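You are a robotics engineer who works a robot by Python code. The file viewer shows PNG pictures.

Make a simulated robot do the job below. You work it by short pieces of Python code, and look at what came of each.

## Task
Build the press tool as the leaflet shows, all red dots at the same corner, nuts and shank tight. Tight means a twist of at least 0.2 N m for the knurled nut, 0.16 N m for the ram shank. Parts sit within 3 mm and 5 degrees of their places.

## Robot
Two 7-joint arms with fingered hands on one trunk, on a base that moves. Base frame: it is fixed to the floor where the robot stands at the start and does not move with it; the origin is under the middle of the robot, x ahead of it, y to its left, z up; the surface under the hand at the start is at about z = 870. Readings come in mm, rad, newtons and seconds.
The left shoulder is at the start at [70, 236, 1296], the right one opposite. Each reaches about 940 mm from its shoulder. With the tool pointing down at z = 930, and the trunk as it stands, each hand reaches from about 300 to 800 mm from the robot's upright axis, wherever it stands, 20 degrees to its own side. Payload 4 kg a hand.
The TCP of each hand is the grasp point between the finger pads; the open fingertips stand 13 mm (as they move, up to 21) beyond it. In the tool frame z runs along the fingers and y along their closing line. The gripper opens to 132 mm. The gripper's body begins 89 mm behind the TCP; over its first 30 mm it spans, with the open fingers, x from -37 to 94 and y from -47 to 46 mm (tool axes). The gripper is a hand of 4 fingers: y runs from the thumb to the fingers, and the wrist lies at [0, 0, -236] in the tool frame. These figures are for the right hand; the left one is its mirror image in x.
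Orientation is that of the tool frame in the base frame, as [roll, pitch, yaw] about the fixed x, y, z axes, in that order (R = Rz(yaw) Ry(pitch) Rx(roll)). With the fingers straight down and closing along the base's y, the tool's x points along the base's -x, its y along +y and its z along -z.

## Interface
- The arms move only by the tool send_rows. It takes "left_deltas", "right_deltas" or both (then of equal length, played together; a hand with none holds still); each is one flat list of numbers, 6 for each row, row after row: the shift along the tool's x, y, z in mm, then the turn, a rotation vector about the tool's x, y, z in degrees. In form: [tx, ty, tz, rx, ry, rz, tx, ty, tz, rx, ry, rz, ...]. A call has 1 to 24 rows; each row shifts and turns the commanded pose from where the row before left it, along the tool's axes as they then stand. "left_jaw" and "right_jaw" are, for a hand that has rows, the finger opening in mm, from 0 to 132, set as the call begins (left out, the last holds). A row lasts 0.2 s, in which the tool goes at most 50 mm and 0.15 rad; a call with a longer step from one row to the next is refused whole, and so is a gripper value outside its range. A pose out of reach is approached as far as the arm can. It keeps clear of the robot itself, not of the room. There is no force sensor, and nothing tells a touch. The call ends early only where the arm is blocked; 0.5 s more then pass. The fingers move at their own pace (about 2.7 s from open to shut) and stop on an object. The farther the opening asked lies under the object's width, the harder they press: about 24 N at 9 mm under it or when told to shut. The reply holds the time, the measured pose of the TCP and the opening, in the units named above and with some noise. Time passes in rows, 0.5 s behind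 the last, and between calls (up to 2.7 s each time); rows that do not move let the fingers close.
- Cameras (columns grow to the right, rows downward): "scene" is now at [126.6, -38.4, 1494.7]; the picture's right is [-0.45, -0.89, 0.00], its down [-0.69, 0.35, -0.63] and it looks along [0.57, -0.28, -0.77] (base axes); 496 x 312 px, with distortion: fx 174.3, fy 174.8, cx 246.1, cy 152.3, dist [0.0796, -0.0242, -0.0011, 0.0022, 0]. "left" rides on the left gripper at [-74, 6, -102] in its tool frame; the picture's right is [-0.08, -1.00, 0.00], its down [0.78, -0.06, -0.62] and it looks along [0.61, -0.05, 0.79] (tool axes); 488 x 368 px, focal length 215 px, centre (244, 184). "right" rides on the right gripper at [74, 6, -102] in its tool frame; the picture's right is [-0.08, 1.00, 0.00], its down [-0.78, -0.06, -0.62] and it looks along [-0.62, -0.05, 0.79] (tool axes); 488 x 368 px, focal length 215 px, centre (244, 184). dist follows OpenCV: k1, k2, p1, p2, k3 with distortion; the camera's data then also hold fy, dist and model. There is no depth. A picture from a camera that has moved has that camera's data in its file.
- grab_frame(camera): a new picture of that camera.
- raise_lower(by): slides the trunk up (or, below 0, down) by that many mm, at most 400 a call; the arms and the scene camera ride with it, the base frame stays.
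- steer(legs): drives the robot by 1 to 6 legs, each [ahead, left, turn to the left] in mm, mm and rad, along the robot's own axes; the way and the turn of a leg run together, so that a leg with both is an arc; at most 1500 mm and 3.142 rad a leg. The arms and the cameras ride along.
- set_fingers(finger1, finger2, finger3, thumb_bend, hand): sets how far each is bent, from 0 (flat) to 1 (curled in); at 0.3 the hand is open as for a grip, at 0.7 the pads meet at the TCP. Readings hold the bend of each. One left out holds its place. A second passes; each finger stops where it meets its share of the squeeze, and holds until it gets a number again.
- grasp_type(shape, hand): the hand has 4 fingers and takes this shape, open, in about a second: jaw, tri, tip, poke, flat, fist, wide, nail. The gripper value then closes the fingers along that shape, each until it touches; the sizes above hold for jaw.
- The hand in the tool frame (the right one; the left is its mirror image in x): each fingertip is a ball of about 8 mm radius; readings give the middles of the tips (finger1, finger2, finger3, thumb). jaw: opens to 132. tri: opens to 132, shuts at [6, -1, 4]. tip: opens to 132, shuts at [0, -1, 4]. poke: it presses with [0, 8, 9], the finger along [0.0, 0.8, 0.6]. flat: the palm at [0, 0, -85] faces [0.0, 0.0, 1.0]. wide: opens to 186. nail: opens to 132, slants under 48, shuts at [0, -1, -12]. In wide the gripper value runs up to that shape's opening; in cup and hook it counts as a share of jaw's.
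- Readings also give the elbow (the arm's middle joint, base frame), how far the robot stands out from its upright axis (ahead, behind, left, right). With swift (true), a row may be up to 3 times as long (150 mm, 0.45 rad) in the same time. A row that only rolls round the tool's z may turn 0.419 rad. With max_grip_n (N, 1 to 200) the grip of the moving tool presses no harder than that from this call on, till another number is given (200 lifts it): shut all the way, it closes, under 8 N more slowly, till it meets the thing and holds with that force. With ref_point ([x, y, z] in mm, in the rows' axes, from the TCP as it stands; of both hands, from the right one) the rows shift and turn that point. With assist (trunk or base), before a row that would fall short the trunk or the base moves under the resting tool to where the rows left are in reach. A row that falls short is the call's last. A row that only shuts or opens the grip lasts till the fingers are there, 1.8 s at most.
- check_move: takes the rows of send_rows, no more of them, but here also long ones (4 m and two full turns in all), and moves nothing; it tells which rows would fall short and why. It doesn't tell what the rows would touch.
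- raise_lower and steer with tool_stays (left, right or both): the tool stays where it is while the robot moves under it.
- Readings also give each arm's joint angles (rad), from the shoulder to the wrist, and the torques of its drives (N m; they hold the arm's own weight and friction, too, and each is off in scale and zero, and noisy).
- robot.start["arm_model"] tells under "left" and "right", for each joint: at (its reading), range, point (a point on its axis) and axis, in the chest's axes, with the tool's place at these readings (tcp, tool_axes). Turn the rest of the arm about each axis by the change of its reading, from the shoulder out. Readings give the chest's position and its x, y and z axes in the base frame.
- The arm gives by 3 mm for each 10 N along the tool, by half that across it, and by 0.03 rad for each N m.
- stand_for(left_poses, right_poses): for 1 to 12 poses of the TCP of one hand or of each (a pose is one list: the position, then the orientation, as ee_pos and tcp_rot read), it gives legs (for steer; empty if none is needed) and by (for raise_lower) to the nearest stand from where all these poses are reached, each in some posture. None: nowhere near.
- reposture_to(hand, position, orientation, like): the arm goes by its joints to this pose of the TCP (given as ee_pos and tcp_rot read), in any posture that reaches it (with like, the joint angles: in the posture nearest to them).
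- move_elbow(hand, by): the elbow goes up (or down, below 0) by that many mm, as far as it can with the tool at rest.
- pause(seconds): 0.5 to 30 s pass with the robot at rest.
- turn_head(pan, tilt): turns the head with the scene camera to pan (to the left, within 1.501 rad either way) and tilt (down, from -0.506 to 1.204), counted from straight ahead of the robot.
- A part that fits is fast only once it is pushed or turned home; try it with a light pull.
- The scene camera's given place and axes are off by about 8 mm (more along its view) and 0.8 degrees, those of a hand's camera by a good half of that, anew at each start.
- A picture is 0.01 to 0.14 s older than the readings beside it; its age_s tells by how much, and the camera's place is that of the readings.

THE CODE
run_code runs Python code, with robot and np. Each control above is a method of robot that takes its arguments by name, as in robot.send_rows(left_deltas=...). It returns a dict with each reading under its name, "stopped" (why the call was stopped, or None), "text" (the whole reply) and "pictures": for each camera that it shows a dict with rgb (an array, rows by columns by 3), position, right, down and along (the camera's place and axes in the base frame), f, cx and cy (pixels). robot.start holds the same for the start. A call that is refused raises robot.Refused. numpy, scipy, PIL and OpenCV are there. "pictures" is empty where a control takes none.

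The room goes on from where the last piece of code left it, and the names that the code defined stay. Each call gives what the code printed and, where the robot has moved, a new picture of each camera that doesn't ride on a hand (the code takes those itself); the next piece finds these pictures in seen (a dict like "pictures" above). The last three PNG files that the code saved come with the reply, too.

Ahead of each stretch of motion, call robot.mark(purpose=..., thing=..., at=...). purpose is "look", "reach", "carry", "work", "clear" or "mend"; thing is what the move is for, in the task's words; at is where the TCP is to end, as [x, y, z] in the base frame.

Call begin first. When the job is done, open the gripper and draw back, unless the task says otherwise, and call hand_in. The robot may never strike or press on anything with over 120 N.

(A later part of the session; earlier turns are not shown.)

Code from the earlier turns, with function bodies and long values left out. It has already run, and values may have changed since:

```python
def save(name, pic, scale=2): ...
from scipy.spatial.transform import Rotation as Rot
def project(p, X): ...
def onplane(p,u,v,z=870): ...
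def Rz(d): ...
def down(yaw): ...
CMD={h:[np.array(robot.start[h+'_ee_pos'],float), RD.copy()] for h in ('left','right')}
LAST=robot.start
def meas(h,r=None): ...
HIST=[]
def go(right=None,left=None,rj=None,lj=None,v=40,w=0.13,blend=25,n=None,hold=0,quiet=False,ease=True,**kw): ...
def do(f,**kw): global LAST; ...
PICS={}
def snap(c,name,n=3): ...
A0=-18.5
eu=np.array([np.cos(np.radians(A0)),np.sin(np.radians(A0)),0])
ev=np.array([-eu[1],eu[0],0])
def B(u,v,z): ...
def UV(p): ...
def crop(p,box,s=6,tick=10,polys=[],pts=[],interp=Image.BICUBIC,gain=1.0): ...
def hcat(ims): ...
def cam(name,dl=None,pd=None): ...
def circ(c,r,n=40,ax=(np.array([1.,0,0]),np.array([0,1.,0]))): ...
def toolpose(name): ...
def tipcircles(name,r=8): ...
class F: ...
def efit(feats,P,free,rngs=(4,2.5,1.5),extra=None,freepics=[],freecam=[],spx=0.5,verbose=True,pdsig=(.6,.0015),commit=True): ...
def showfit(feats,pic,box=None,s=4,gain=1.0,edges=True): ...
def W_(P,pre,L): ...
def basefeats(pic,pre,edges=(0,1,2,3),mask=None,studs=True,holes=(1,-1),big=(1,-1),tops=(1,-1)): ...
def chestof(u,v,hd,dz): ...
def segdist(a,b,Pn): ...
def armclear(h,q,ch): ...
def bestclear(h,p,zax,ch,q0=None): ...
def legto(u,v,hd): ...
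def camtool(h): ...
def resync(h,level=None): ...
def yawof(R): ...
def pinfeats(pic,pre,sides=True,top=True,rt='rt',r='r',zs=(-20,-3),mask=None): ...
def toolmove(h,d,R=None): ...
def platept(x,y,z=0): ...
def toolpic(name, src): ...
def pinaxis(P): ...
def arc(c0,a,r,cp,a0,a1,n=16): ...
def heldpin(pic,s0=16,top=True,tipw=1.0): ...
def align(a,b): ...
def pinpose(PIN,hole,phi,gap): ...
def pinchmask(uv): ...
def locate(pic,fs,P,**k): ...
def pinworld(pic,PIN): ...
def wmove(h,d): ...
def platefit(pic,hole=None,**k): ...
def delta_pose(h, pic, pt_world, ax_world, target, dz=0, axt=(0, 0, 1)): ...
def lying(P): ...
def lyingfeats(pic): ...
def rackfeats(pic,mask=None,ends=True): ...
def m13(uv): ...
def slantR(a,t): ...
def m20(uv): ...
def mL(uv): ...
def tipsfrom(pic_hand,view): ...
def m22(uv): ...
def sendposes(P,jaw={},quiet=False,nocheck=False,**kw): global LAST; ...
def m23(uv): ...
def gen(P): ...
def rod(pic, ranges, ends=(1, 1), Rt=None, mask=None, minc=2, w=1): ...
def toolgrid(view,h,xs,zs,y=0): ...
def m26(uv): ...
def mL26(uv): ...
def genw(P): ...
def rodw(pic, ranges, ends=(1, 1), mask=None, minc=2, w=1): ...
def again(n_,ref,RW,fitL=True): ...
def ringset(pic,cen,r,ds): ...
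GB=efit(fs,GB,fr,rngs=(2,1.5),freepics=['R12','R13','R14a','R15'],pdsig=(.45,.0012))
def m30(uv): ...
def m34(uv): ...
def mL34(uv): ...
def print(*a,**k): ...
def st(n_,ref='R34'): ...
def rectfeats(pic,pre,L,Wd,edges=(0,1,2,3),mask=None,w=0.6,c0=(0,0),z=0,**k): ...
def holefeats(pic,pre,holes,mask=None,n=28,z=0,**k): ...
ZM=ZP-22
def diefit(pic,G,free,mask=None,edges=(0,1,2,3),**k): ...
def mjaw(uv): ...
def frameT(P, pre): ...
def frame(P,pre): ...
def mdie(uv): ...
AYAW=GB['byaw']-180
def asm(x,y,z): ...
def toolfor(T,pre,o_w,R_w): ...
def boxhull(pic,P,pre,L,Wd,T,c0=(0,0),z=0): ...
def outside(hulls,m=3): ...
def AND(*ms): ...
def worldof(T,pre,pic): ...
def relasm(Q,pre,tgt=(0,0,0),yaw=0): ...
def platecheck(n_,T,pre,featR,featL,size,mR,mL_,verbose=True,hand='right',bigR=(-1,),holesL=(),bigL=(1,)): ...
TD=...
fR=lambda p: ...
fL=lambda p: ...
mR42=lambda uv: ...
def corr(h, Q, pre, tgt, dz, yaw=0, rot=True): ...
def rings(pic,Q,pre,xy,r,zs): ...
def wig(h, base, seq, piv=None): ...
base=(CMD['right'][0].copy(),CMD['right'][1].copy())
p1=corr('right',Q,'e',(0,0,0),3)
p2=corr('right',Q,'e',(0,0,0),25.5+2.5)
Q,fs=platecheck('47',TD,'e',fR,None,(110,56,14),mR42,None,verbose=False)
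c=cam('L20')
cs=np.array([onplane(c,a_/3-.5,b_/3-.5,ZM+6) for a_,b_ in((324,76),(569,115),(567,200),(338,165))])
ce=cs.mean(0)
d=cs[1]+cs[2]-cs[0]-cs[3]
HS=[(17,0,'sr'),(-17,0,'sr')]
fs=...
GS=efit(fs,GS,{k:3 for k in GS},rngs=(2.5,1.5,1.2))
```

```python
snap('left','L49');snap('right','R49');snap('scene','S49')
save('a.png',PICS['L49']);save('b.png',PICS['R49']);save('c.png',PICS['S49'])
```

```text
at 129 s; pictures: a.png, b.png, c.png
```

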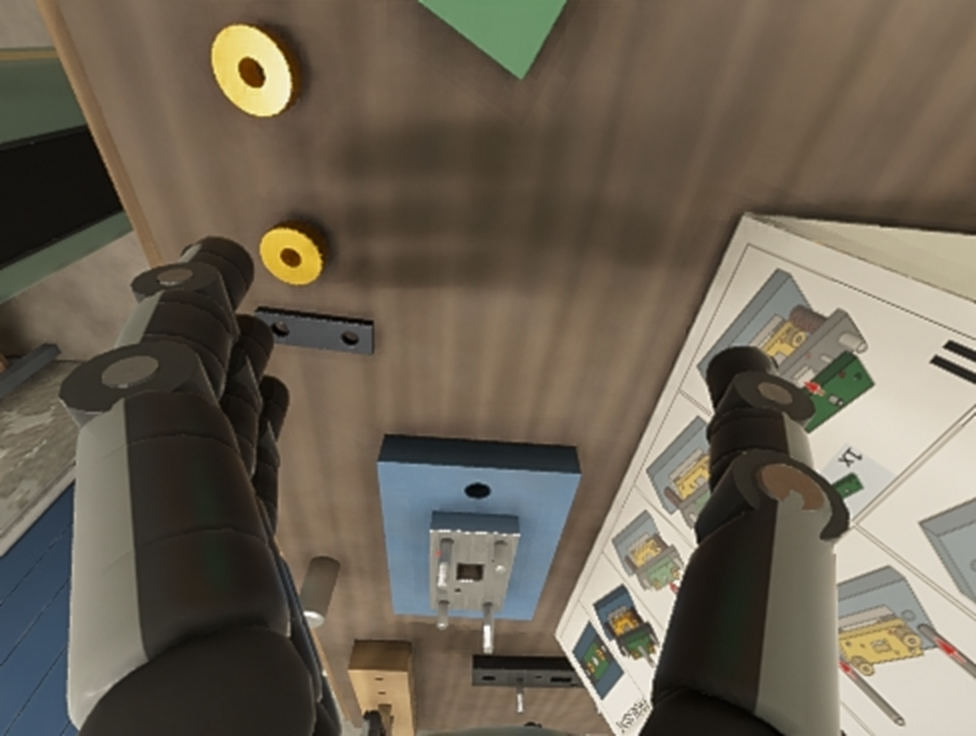

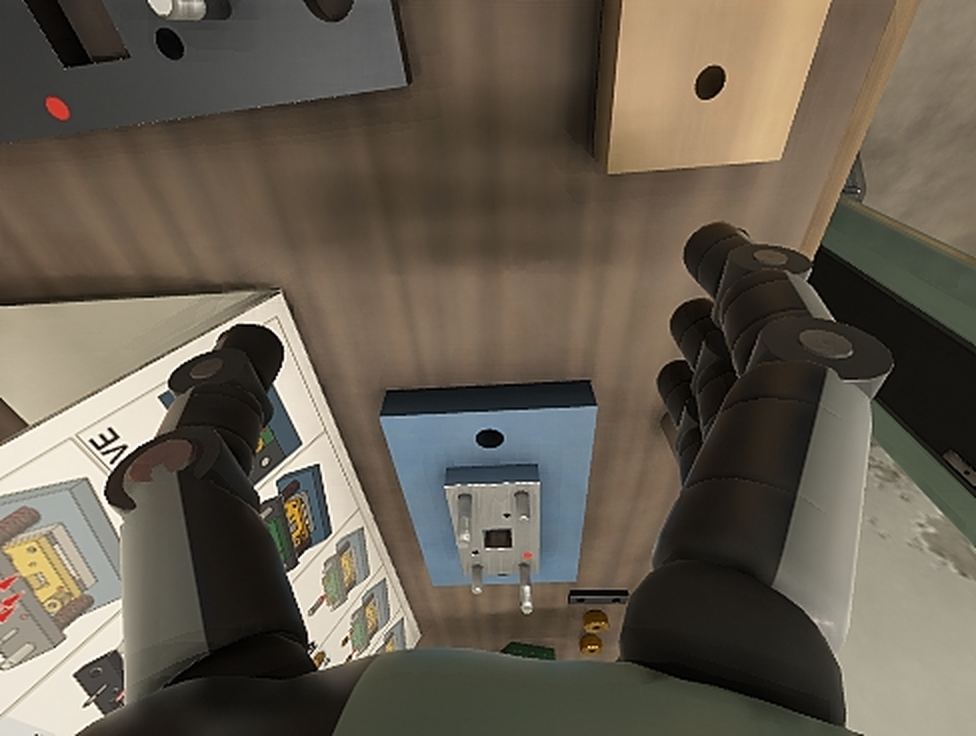

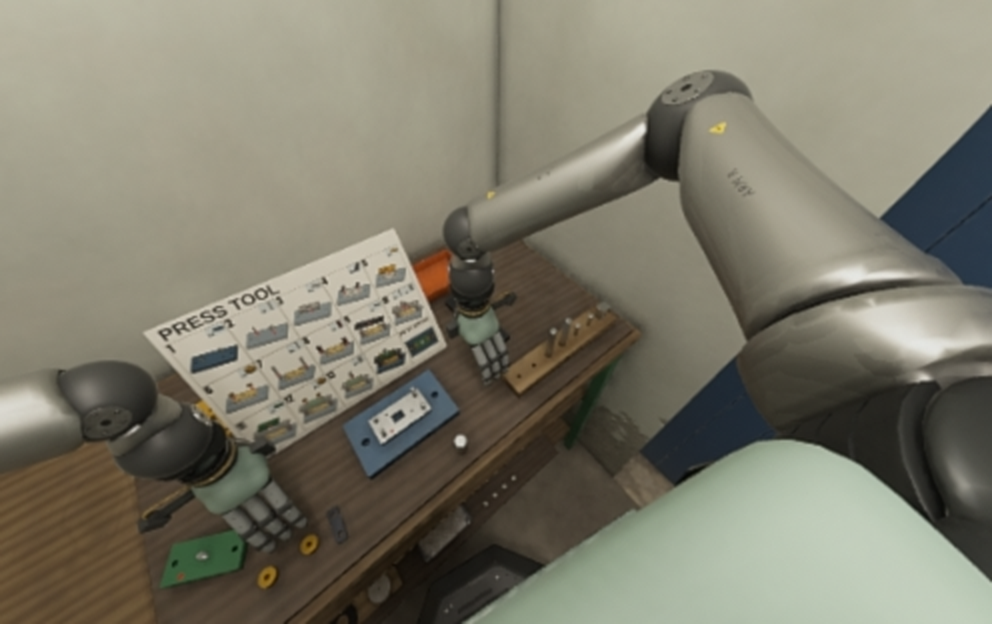

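```python
seenw=set()
for r in HIST:
    for h in('right','left'):
        if h+'_gripper_width' not in r: continue
        key=(h,r[h+'_shape'],round(r[h+'_gripper_width']/3))
        if key in seenw: continue
        seenw.add(key); print(r['time_s'],h,r[h+'_shape'],r[h+'_gripper_width'],r[h+'_bend'],r[h+'_fingertips'])
```

```text
1.7 right jaw 132.1 [0.3, 0.3, 0.3, 0.3] [[23.0, 73.8, 5.5], [0.3, 74.2, 5.0], [-23.3, 74.1, 5.3], [0.1, -74.7, 4.1]]
1.7 left jaw 131.9 [0.3, 0.3, 0.3, 0.3] [[-23.1, 74.6, 4.9], [0.0, 73.5, 5.0], [23.3, 73.4, 4.6], [0.0, -76.3, 4.4]]
20.1 right jaw 117.7 [0.35, 0.35, 0.35, 0.34] [[22.3, 65.0, 6.2], [0.6, 64.5, 5.9], [-23.6, 64.8, 5.9], [0.5, -66.7, 5.1]]
24.6 right jaw 114.8 [0.36, 0.36, 0.36, 0.35] [[22.6, 64.3, 6.7], [0.1, 64.2, 6.0], [-23.3, 64.2, 5.9], [-0.4, -68.0, 4.4]]
27.6 right jaw 119.0 [0.35, 0.35, 0.35, 0.34] [[23.0, 66.1, 6.9], [-0.1, 66.0, 6.0], [-23.0, 66.4, 6.1], [-1.4, -66.6, 5.4]]
45.7 right tip 132.3 [0.07, 0.3, 0.06, 0.24] [[23.4, 98.4, -8.1], [0.3, 74.3, 5.4], [-23.3, 97.9, -9.4], [0.1, -76.7, 3.3]]
48.0 right tip 29.5 [0.01, 0.62, 0.01, 0.6] [[22.9, 103.0, -11.8], [-0.1, 20.9, 5.2], [-23.2, 101.0, -10.9], [-0.1, -26.9, 4.0]]
49.1 right tip 19.0 [0.0, 0.65, 0.02, 0.64] [[22.9, 103.0, -11.8], [0.9, 15.7, 5.0], [-22.8, 102.3, -10.7], [-0.1, -18.8, 3.2]]
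50.6 right tip 3.0 [0.1, 0.7, 0.09, 0.69] [[22.9, 93.9, -5.1], [0.3, 7.5, 5.3], [-23.8, 94.0, -4.4], [-0.1, -10.7, 2.5]]
58.8 right tip 0.0 [0.05, 0.72, 0.06, 0.71] [[22.9, 98.8, -9.6], [-0.1, 4.2, 4.8], [-23.0, 98.2, -9.2], [0.3, -8.2, 3.3]]
64.2 right tip 19.8 [0.01, 0.64, 0.01, 0.64] [[22.9, 103.5, -12.2], [-0.1, 17.4, 4.5], [-23.1, 102.2, -12.2], [0.3, -20.0, 3.3]]
70.9 right nail 132.0 [0.0, 0.31, 0.02, 0.33] [[22.9, 103.0, -12.6], [0.7, 70.5, 6.2], [-23.1, 101.9, -11.6], [0.3, -70.5, 6.0]]
73.6 right nail 20.9 [0.01, 0.7, 0.01, 0.53] [[23.2, 102.7, -12.5], [0.1, 17.5, -11.0], [-23.1, 101.9, -11.6], [0.0, -20.8, -11.7]]
74.8 right nail 18.6 [0.04, 0.7, 0.01, 0.54] [[22.9, 99.0, -9.3], [0.1, 17.5, -11.0], [-23.0, 101.0, -10.5], [-0.1, -17.8, -12.9]]
75.5 right nail 11.1 [0.01, 0.73, 0.01, 0.57] [[22.9, 101.9, -12.3], [-0.3, 12.4, -10.3], [-23.0, 101.0, -10.5], [0.6, -15.3, -12.9]]
76.8 right nail 1.8 [0.15, 0.75, 0.14, 0.89] [[23.0, 89.1, -2.2], [0.0, 6.6, -10.4], [-23.3, 90.3, -2.0], [0.2, -13.3, -12.0]]
80.0 right nail 1.2 [0.22, 0.75, 0.23, 0.89] [[23.6, 82.5, 1.2], [0.0, 6.6, -10.4], [-23.8, 81.7, 1.2], [0.2, -12.8, -12.6]]
83.7 right nail 15.7 [0.01, 0.71, 0.02, 0.54] [[22.3, 102.2, -12.3], [1.1, 15.6, -11.1], [-22.8, 103.0, -12.0], [-0.1, -18.2, -13.0]]
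86.3 right tip 125.9 [0.01, 0.32, 0.0, 0.33] [[23.8, 103.5, -12.8], [0.2, 71.1, 6.1], [-23.0, 102.9, -11.9], [0.0, -72.3, 4.6]]
92.4 right tip 14.8 [0.05, 0.66, 0.04, 0.65] [[22.2, 97.8, -8.0], [0.4, 15.1, 4.2], [-23.1, 98.8, -8.5], [-0.7, -16.8, 3.6]]
94.1 right tip 5.2 [0.17, 0.7, 0.15, 0.68] [[23.7, 87.1, -0.1], [0.5, 9.0, 4.4], [-22.6, 89.2, -2.3], [0.3, -12.2, 2.5]]
110.9 right jaw 77.0 [0.47, 0.47, 0.47, 0.47] [[23.0, 46.2, 6.3], [0.3, 45.4, 5.0], [-22.3, 46.1, 4.6], [0.5, -47.7, 3.9]]
112.4 right jaw 67.5 [0.49, 0.5, 0.5, 0.5] [[23.0, 41.6, 6.5], [0.1, 42.0, 4.7], [-22.9, 41.6, 6.0], [0.2, -43.0, 4.2]]
113.7 right jaw 50.8 [0.55, 0.55, 0.55, 0.54] [[22.9, 32.7, 5.7], [0.1, 33.1, 5.1], [-23.2, 33.3, 3.9], [0.4, -35.1, 2.4]]
at 129 s; pictures: none, as the robot has not moved
```

```python
sc=np.array([GS['sx'],GS['sy'],ZM]); Rs=down(GS['syaw']+90)
OFFL=np.array([-2,3.5,1.5]); OFFR=np.array([-1.5,-2.5,-0.5])
robot.mark(purpose='reach',thing='strip',at=[float(x) for x in sc+[0,0,13]])
go(left=[(sc+[0,0,13+24]-OFFL,Rs)],lj=68,v=22,n=7)
snap('left','L50'); snap('right','R50'); save('a.png',PICS['L50'])
print(LAST['left_fingertips'])
```

```text
left t=131.5 pos [496.1  29.6 918.2] err [-0.5  2.1  0.9] roterr [-0.14 -0.04  0.26] w 68.3 q [ 1.5   0.55 -2.18  2.11 -1.02 -0.37  0.05] tau [15.15, 1.53, 6.31, 2.79, 0.15, 0.06, 0.05]
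[[-22.6, 41.0, 5.3], [0.0, 40.9, 5.0], [22.9, 40.8, 5.1], [0.0, -43.9, 4.5]]
at 132 s; pictures: scene, a.png
```

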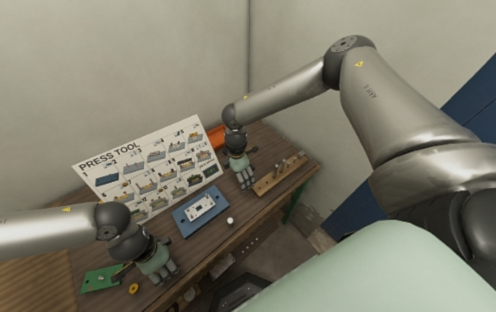

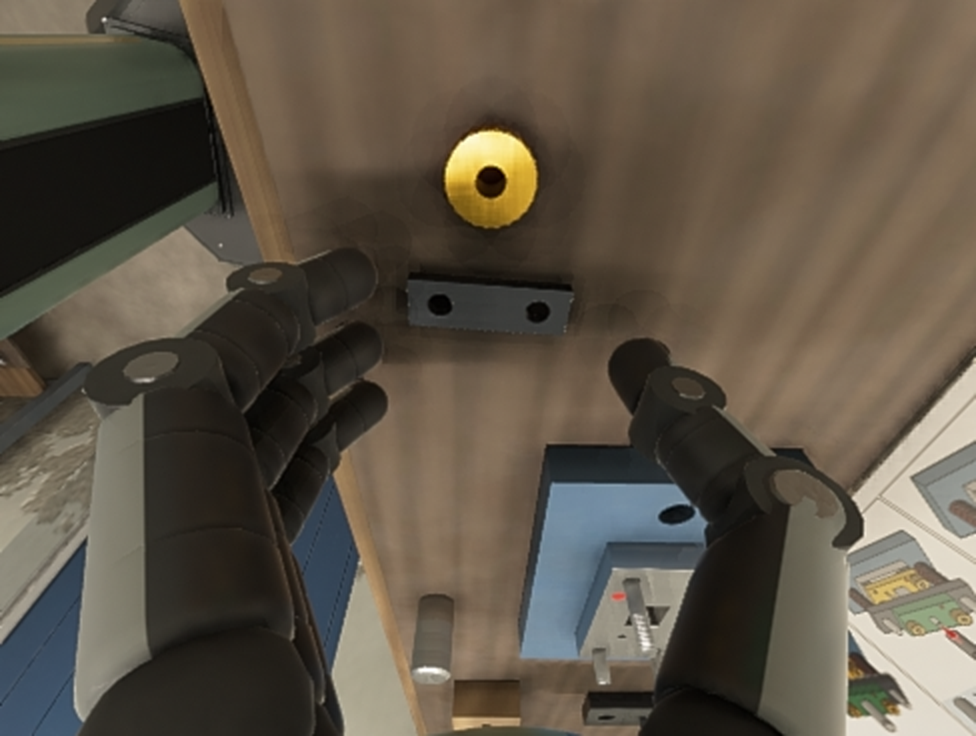

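```python
def stripf(pic,pre='s',mask=None,edges=(0,1,2,3)):
    return rectfeats(pic,pre,55.0,17.4,edges=edges,mask=mask,w=0.8,minc=3)+holefeats(pic,pre,[(17,0,4.4),(-17,0,4.4)],mask,pol=-1,minc=3)
fs=stripf('L50')
G=efit(fs,GS,{'sx':3,'sy':3,'sz':(ZM+6,0.5),'syaw':3},rngs=(3,2,1.5))
showfit(fs,'L50',s=8,gain=1.6).save('a.png')
P,R=toolpose('L50'); o,Rr=frame(G,'s')
print('tool',P,'strip in tool',R.T@(o-P),'axis in tool',R.T@Rr[:,0])
P2,R2=meas('left'); print(P2,R2.T@(o-P2), CMD['left'][0])
```

```text
sx=495.09(0.09) sy=30.86(0.18) sz=888.37(0.32) syaw=-21.91(0.21)
  med|r| {'L50': 0.31}
tool [495.53  27.5  916.99] strip in tool [-3.06  1.7  28.6 ] axis in tool [ 0. -1.  0.]
[496.1  29.6 918.2] [-0.86  1.45 29.82] [496.64  27.5  917.25]
at 132 s; pictures: a.png
```

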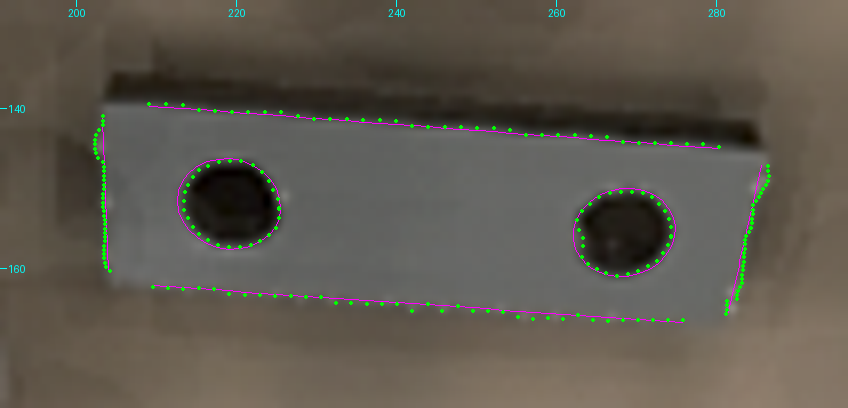

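```python
go(left=[toolmove('left',(-3.06,2.7,22.2))],v=10,lj=64)
snap('left','L51a')
P,R=toolpose('L51a'); print('tool',P, 'mat in tool z',P[2]-ZM)
fs=stripf('L51a',edges=(0,2)); G=efit(fs,G,{'sx':3,'sy':3,'sz':(ZM+6,0.5),'syaw':3},rngs=(3,2,1.5)); o,Rr=frame(G,'s'); print('strip in tool',R.T@(o-P),'axis in tool',R.T@Rr[:,0])
print(LAST['left_fingertips'])
crop(PICS['L51a'],(150,110,340,230),5,gain=1.6,polys=[f.uv for f in fs]+tipcircles('L51a')).save('a.png')
```

```text
left t=132.9 pos [493.1  33.4 896.1] err [-2.2  2.   1. ] roterr [0.01 0.34 0.37] w 63.7 q [ 1.45  0.55 -2.2   2.07 -0.99 -0.4   0.01] tau [15.13, 0.92, 6.18, 2.26, -0.1, -0.18, 0.07]
tool [494.04  32.99 895.34] mat in tool z 13.581685929841456
sx=495.25(0.11) sy=31.33(0.24) sz=887.76(0.34) syaw=-21.86(0.21)
  med|r| {'L51a': 0.33}
strip in tool [ 1.09 -1.76  7.57] axis in tool [ 0. -1. -0.]
[[-22.9, 40.3, 5.5], [0.3, 40.6, 5.1], [23.3, 40.2, 5.1], [0.1, -42.6, 4.1]]
at 133 s; pictures: scene, a.png
```

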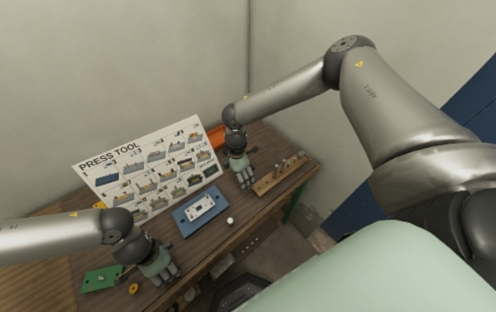

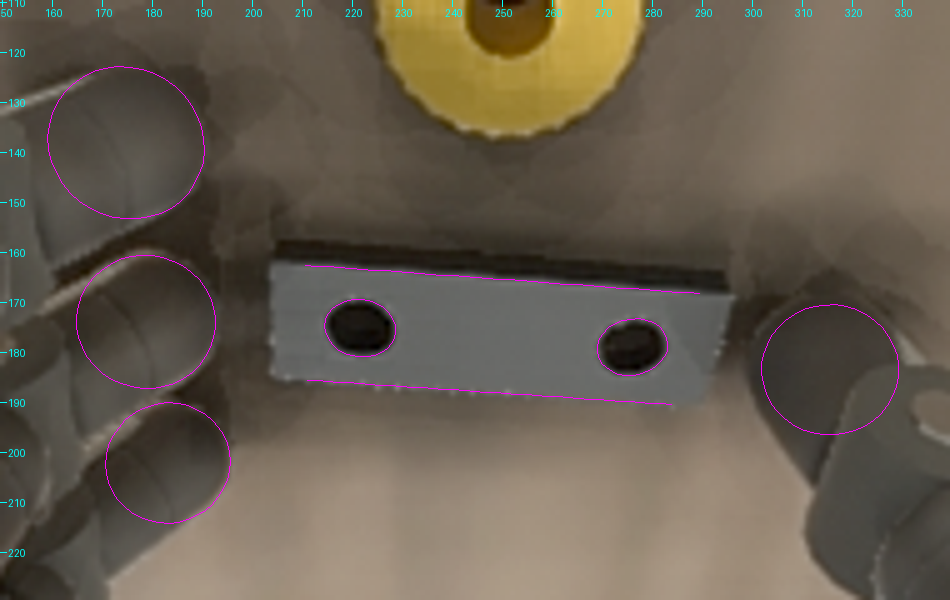

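```python
pz=toolmove('left',(0.9,-0.3,0.7))
sendposes({'left':[pz]*4},{'left':46},max_grip_n=10)
snap('left','L51')
P,R=toolpose('L51'); print('tool',P, 'mat in tool z',P[2]-ZM)
fs=stripf('L51',edges=(0,2)); G=efit(fs,G,{'sx':3,'sy':3,'sz':(ZM+6,0.5),'syaw':3},rngs=(3,2,1.5)); o,Rr=frame(G,'s'); print('strip in tool',R.T@(o-P),'axis in tool',R.T@Rr[:,0])
print(LAST['left_fingertips'])
crop(PICS['L51'],(150,110,340,230),5,gain=1.6,polys=[f.uv for f in fs]+tipcircles('L51')).save('a.png')
```

```text
left t=134.2 pos [494.1  32.4 897.1] err [-1.1  2.   2.7] roterr [0.12 0.3  0.26] w 50.4 q [ 1.45  0.55 -2.19  2.06 -0.99 -0.4   0.  ] tau [13.87, 0.3, 5.51, 1.92, 0.12, -0.16, 0.15]
tool [494.49  33.5  896.37] mat in tool z 14.615038385974685
sx=492.80(0.10) sy=32.59(0.22) sz=888.51(0.31) syaw=-21.88(0.21)
  med|r| {'L51': 0.29}
strip in tool [1.47 1.2  7.87] axis in tool [ 0. -1. -0.]
[[-23.5, 32.4, 5.5], [-0.1, 36.5, 5.0], [22.4, 33.1, 4.6], [-0.2, -34.3, 2.9]]
at 134 s; pictures: scene, a.png
```

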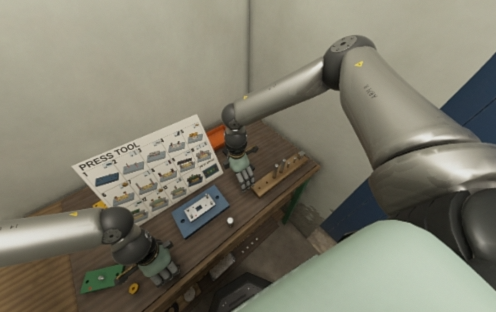

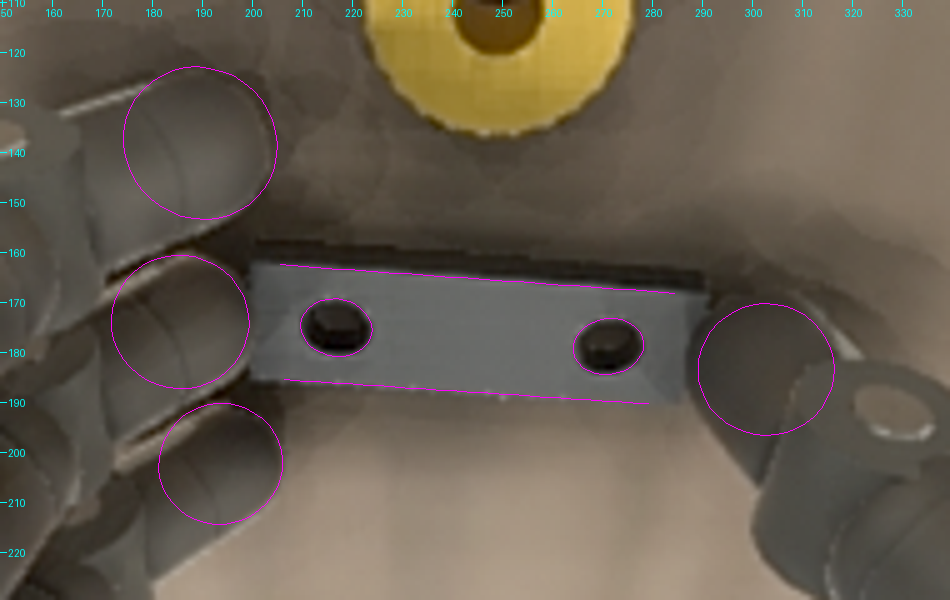

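```python
robot.mark(purpose='carry',thing='strip',at=[float(x) for x in asm(-43,0,28)])
sendposes({'left':[wmove('left',(0,0,z)) for z in (3,8,14)]})
snap('left','L52')
P,R=toolpose('L52'); print('tool',P, 'mat in tool z',P[2]-ZM)
print(LAST['left_fingertips'])
crop(PICS['L52'],(150,110,340,230),5,gain=1.6,polys=[f.uv for f in fs]+tipcircles('L52')).save('a.png')
```

```text
left t=135.3 pos [493.6  32.7 908.8] err [-1.6  2.3  0.4] roterr [-0.17  0.03  0.26] w 45.0 q [ 1.48  0.55 -2.18  2.09 -1.01 -0.39  0.03] tau [14.97, -0.38, 7.07, 2.71, -0.01, 0.02, 0.01]
tool [495.45  31.19 908.36] mat in tool z 26.607163693301572
[[-23.5, 30.5, 5.0], [-0.2, 30.4, 4.5], [22.4, 31.2, 5.9], [0.2, -31.4, 4.7]]
at 135 s; pictures: scene, a.png
```

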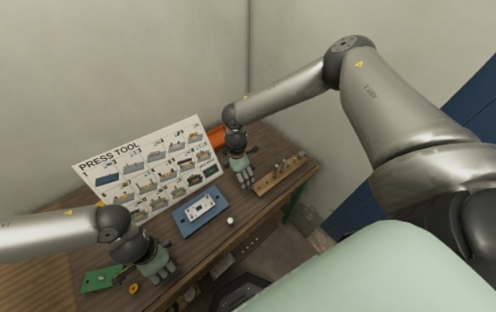

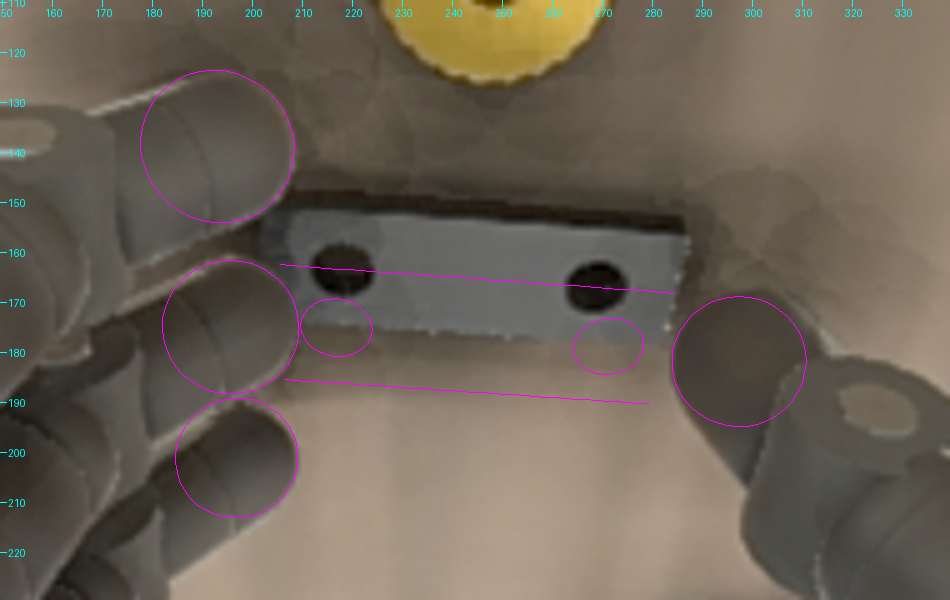

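```python
fs=stripf('L52',edges=(0,2)); G=efit(fs,G,{'sx':3,'sy':3,'sz':(ZM+6,0.4),'syaw':3},rngs=(4,2,1.5)); o,Rr=frame(G,'s'); P,R=toolpose('L52'); print('strip in tool',R.T@(o-P),'axis in tool',R.T@Rr[:,0],UV(o))
print('green corner',UV(onplane(cam('L49'),260.5,39.5,ZM+12)))
for n in PICS:
    r=PICS[n].get('read',{})
    if r.get('right_shape')=='nail': print(n,r['time_s'],r['right_gripper_width'],UV(r['right_ee_pos']))
```

```text
sx=493.49(0.10) sy=30.86(0.20) sz=887.90(0.31) syaw=-21.70(0.21)
  med|r| {'L52': 0.27}
strip in tool [ 1.02  1.68 20.46] axis in tool [-0. -1. -0.] [458.2  185.85 887.9 ]
green corner [547.19 299.17 893.75]
R23 73.6 20.9 [512.51 -57.45 915.8 ]
L23 73.6 20.9 [512.51 -57.45 915.8 ]
R24 74.8 18.6 [513.08 -55.99 900.7 ]
L24 74.8 18.6 [513.08 -55.99 900.7 ]
R25a 75.5 11.1 [511.5  -56.31 900.6 ]
R25 76.8 1.8 [512.29 -57.73 920.4 ]
L25 76.8 1.8 [512.29 -57.73 920.4 ]
t25 76.8 1.8 [512.29 -57.73 920.4 ]
t25a 75.5 11.1 [511.5  -56.31 900.6 ]
R26 80.0 1.2 [534.14 -27.54 945.8 ]
L26 80.0 1.2 [534.14 -27.54 945.8 ]
R27 80.7 1.2 [533.44 -25.45 944.2 ]
L27 80.7 1.2 [533.44 -25.45 944.2 ]
R28 81.7 1.6 [533.35 -26.12 936.9 ]
L28 81.7 1.6 [533.35 -26.12 936.9 ]
R29 83.7 15.7 [532.81 -26.72 934.8 ]
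L29 83.7 15.7 [532.81 -26.72 934.8 ]
at 135 s; pictures: none, as the robot has not moved
```

```python
def overlay_grid(view,handpic):
    P,R=toolpose(handpic); c=cam(view); pl=[]
    for y in range(-80,121,20): pl.append(project(c,[P+R@[0,y,z] for z in (-80,0)]))
    for z in range(-80,1,20): pl.append(project(c,[P+R@[0,y,z] for y in (-80,120)]))
    return pl
pl=overlay_grid('L26','R26'); a=np.vstack(pl); print(a.min(0),a.max(0))
crop(PICS['L26'],(max(0,a[:,0].min()-20),max(0,a[:,1].min()-20),min(488,a[:,0].max()+20),min(368,a[:,1].max()+20)),5,polys=pl,gain=1.5).save('a.png')
crop(PICS['R24'],(60,60,440,368),3,gain=1.5).save('b.png')
crop(PICS['R25'],(150,130,340,260),6,gain=1.8).save('c.png')
```

```text
[140.01 254.98] [311.67 336.75]
at 135 s; pictures: a.png, b.png, c.png
```

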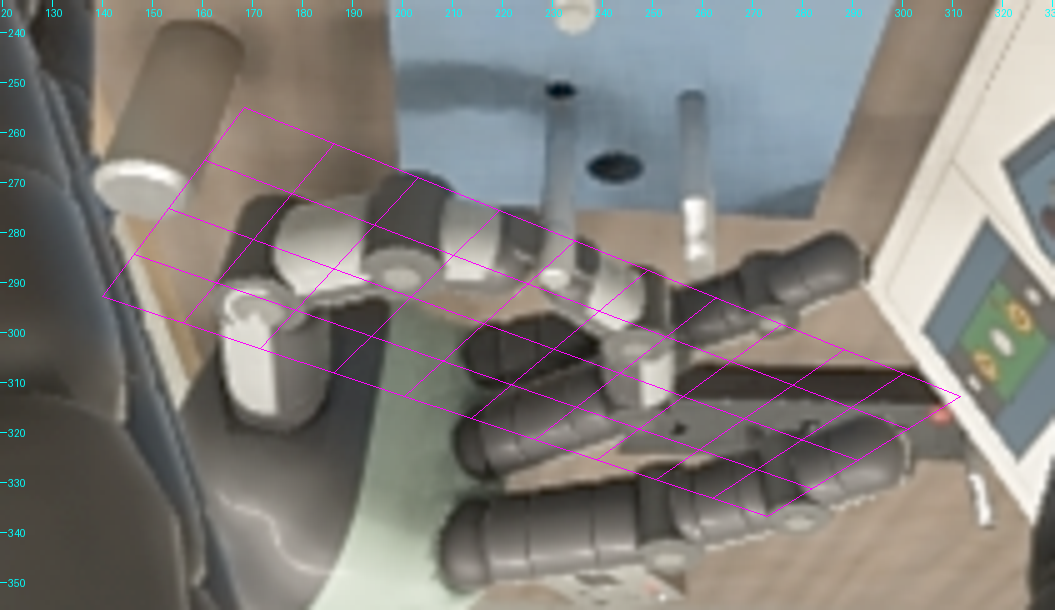

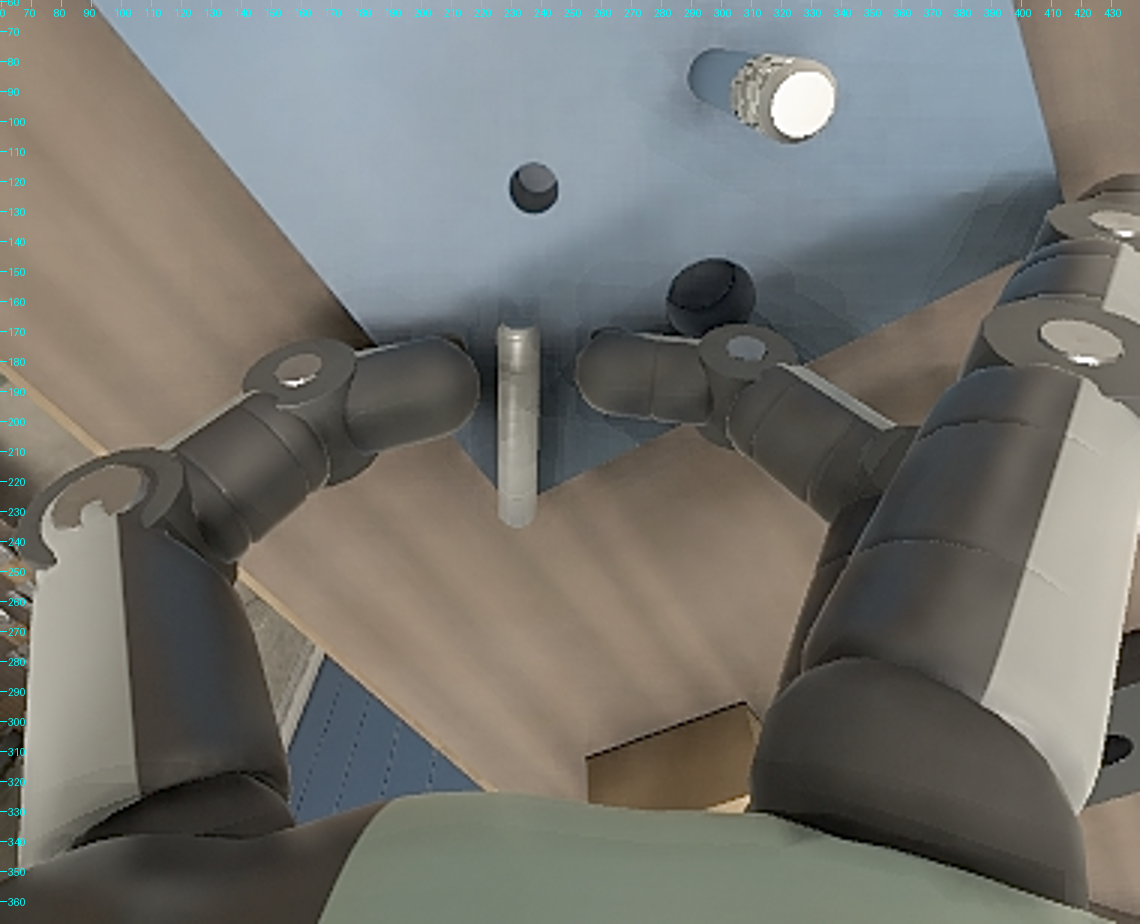

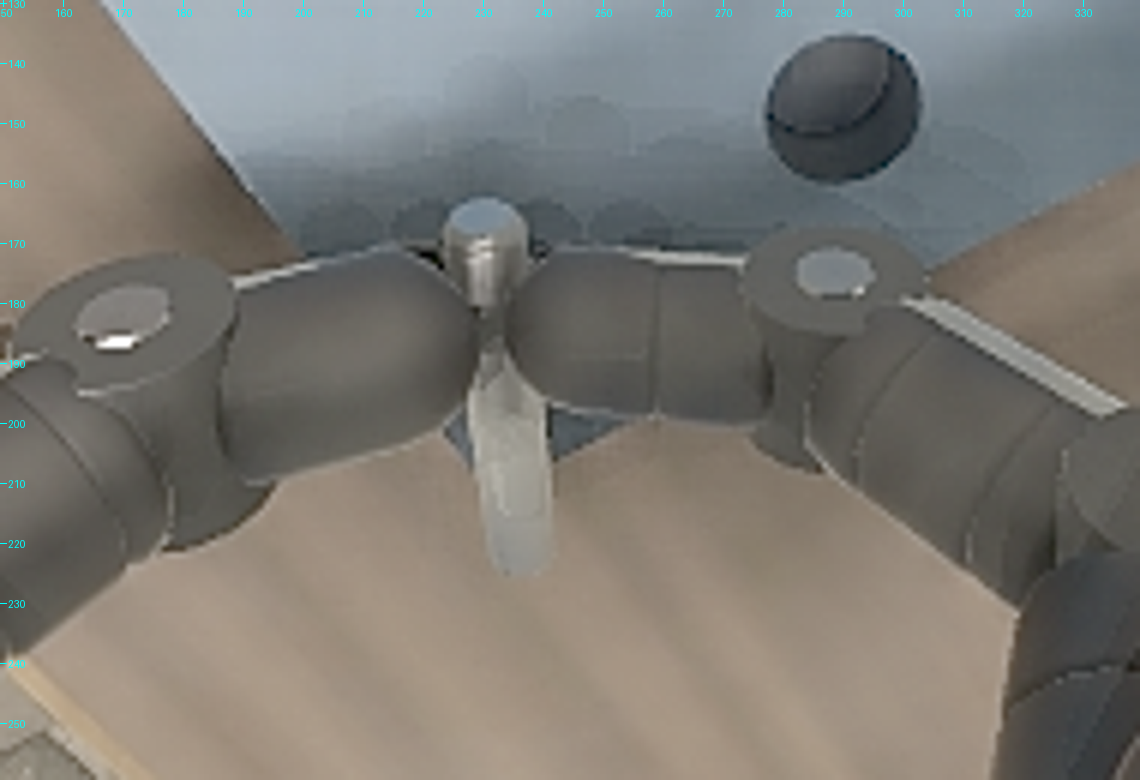

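```python
robot.mark(purpose='mend',thing='strip',at=[float(x) for x in B(506,189,ZM+17)])
sendposes({'left':[toolmove('left',d) for d in ((0.4,1.0,1),(0.8,2.2,3),(1.0,2.7,6),(1.0,2.7,9),(1.0,2.7,9.8))]},{'left':17})
snap('left','L53')
P,R=toolpose('L53'); print('tool',P, 'mat in tool z',P[2]-ZM); print(LAST['left_fingertips'])
hl=[project(cam('L53'),W_(G,'s',circ((s_*17,0,0),4.4))) for s_ in(1,-1)]
crop(PICS['L53'],(150,110,340,230),5,gain=1.6,polys=hl+tipcircles('L53')).save('a.png')
o,Rr=frame(G,'s'); print([R.T@(W_(G,'s',(s_*17,0,0))-P) for s_ in (1,-1)])
```

```text
left t=136.8 pos [490.8  33.1 901.1] err [-1.5  2.6  2.5] roterr [-0.07  0.13  0.26] w 17.9 q [ 1.45  0.55 -2.19  2.08 -1.   -0.4   0.02] tau [14.82, 0.98, 5.58, 2.0, 0.06, -0.17, 0.04]
tool [492.74  32.54 898.99] mat in tool z 17.234965150460084
[[-23.4, 13.0, 3.0], [0.2, 13.2, 2.7], [23.4, 13.3, 4.1], [0.2, -10.8, 0.0]]
[array([  1.25, -18.31,  11.11]), array([ 1.31, 15.69, 11.06])]
at 137 s; pictures: scene, a.png
```

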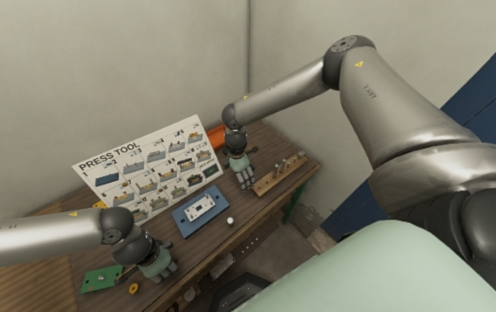

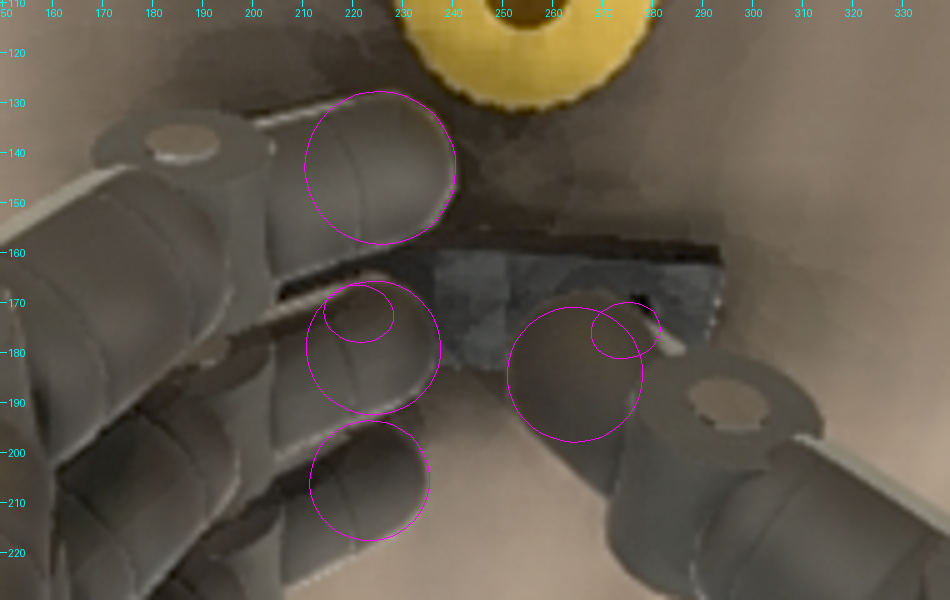

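```python
c0,C0=CMD['left']
wp=[(c0+eu*6-ev*6.5,C0),(c0+eu*32-ev*6.5,C0),(c0+eu*48+ev*2.5,C0)]
go(left=wp,v=9,blend=6)
snap('left','L54')
P,R=toolpose('L54'); print('tool',UV(P), 'mat in tool z',P[2]-ZM); print(LAST['left_fingertips'])
crop(PICS['L54'],(120,60,370,260),4,gain=1.6,polys=tipcircles('L54')).save('a.png')
```

```text
left t=138.8 pos [537.4  20.  899.2] err [-1.3  2.4  0.6] roterr [-0.13  0.15  0.26] w 16.5 q [ 1.47  0.57 -2.17  1.96 -0.98 -0.31 -0.1 ] tau [16.59, 0.87, 6.87, 2.44, 0.14, -0.07, 0.17]
tool [504.6  189.22 896.97] mat in tool z 15.219091575899597
[[-22.3, 16.8, 6.1], [-0.2, 14.1, 4.9], [23.3, 16.5, 4.9], [0.4, -18.6, 4.0]]
at 139 s; pictures: scene, a.png
```

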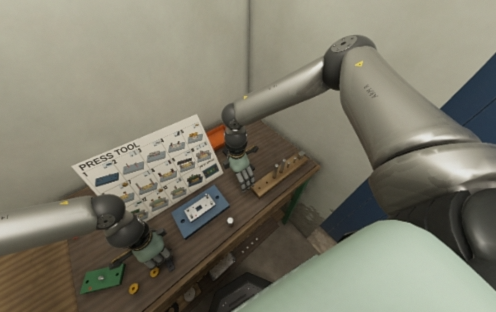

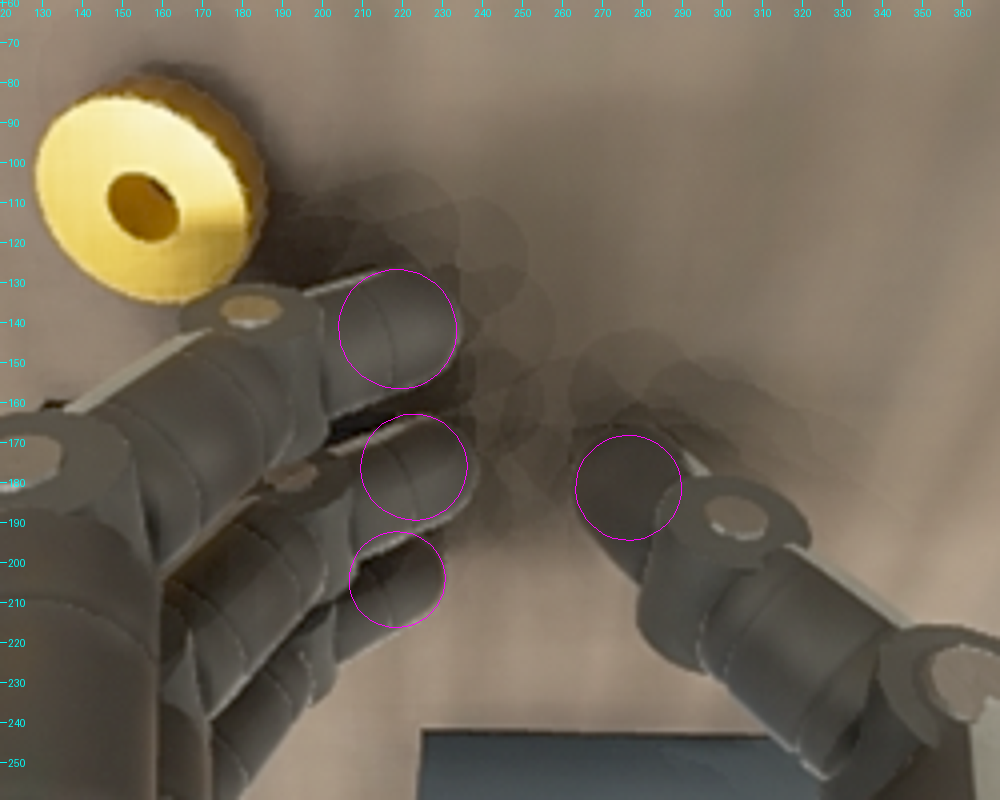

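```python
robot.mark(purpose='mend',thing='strip',at=[float(x) for x in B(459,186,ZM+33)])
c0,C0=CMD['left']
go(left=[(c0+[0,0,16],C0),(c0-eu*46-ev*3+[0,0,19],C0)],v=22,blend=12)
do(robot.grasp_type,shape='nail',hand='left')
snap('left','L55')
P,R=toolpose('L55'); print('tool',UV(P), 'mat in tool z',P[2]-ZM); print(LAST['left_fingertips'],LAST['left_gripper_width'])
save('a.png',PICS['L55'])
```

```text
left t=139.9 pos [494.   31.8 918.8] err [-0.1  2.4  1.2] roterr [-0.14 -0.04  0.26] w 17.0 q [ 1.49  0.56 -2.17  2.11 -1.03 -0.38  0.05] tau [15.38, 0.09, 6.73, 1.83, -0.03, 0.05, 0.14]
tool [458.65 185.32 917.96] mat in tool z 36.21013537591625
[[-22.9, 96.3, -6.8], [0.5, 70.7, 6.2], [22.9, 93.4, -5.6], [-0.6, -72.2, 5.6]] 130.7
at 141 s; pictures: scene, a.png
```

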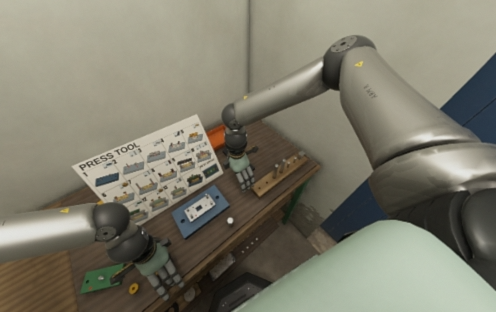

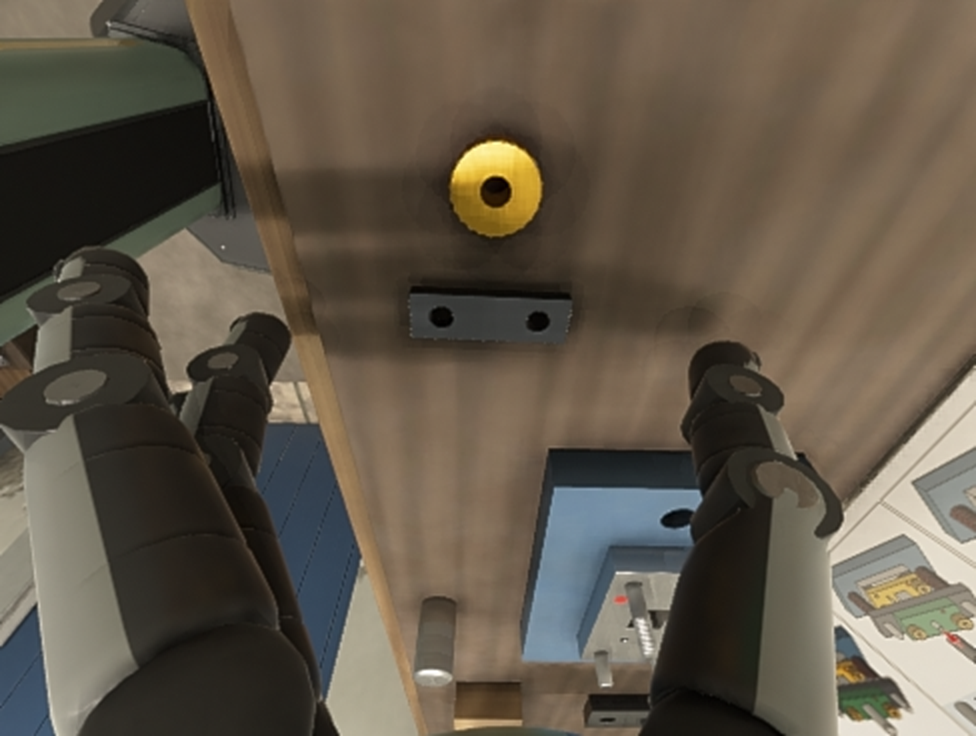

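```python
fs=stripf('L55'); G=efit(fs,G,{'sx':3,'sy':3,'sz':(ZM+6,0.4),'syaw':3},rngs=(4,2,1.5)); o,Rr=frame(G,'s'); P,R=toolpose('L55'); st=R.T@(o-P); print('strip in tool',st,'axis in tool',R.T@Rr[:,0],UV(o))
go(left=[toolmove('left',(st[0],st[1]+1,P[2]-ZM-16.0))],lj=61,n=7)
snap('left','L56')
P,R=toolpose('L56'); print('tool',UV(P), 'mat in tool z',P[2]-ZM); print(LAST['left_fingertips'],LAST['left_gripper_width'])
fs=stripf('L56',edges=(0,2)); G=efit(fs,G,{'sx':3,'sy':3,'sz':(ZM+6,0.4),'syaw':3},rngs=(4,2,1.5)); o,Rr=frame(G,'s'); print('strip in tool',R.T@(o-P))
crop(PICS['L56'],(120,90,370,260),4,gain=1.6,polys=tipcircles('L56')).save('a.png')
```

```text
sx=492.04(0.10) sy=28.95(0.19) sz=888.34(0.31) syaw=-20.03(0.22)
  med|r| {'L55': 0.45}
strip in tool [ 1.78  1.08 29.63] axis in tool [-0.03 -1.   -0.  ] [457.42 183.58 888.34]
left t=142.7 pos [489.4  31.9 899.3] err [-2.1  3.4  2. ] roterr [-0.07  0.13  0.26] w 63.2 q [ 1.44  0.54 -2.18  2.07 -1.   -0.41  0.02] tau [15.65, 0.3, 6.05, 2.85, 0.09, 0.02, 0.12]
tool [455.31 184.48 895.56] mat in tool z 13.808352954654424
[[-23.2, 101.1, -10.1], [0.2, 34.1, -3.5], [22.7, 102.6, -11.4], [-0.1, -41.6, 2.4]] 63.2
sx=493.19(0.10) sy=30.39(0.22) sz=887.36(0.31) syaw=-19.72(0.20)
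  med|r| {'L56': 0.29}
strip in tool [-0.98 -2.72  8.19]
at 143 s; pictures: scene, a.png
```

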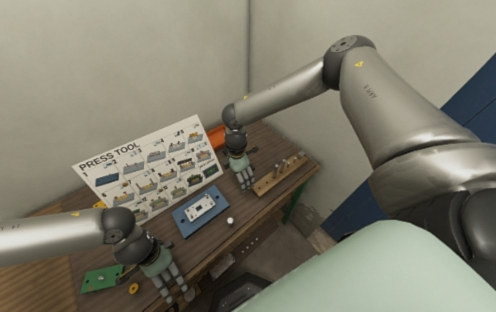

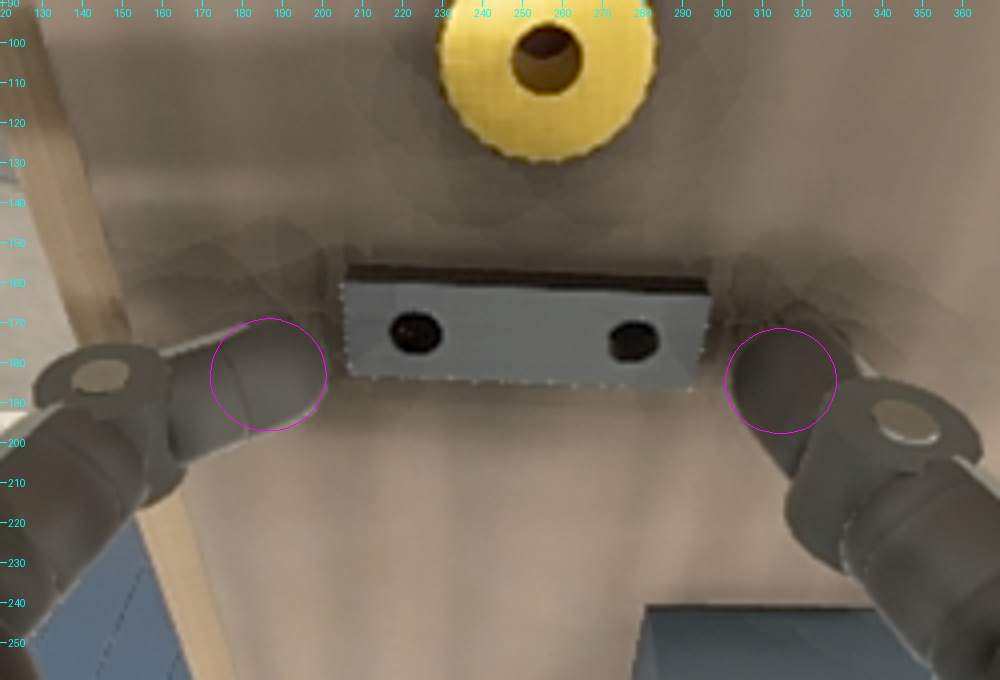

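```python
snap('left','L56b',8)
a=crop(PICS['R24'],(195,155,285,215),11,gain=2.2,polys=tipcircles('R24'))
b=crop(PICS['R29'],(195,155,285,215),11,gain=2.2,polys=tipcircles('R29'))
a.save('a.png'); b.save('b.png')
hcat([crop(PICS['L56b'],(160,155,215,205),10,gain=2.2),crop(PICS['L56b'],(290,155,345,205),10,gain=2.2)]).save('c.png')
```

```text
at 143 s; pictures: a.png, b.png, c.png
```

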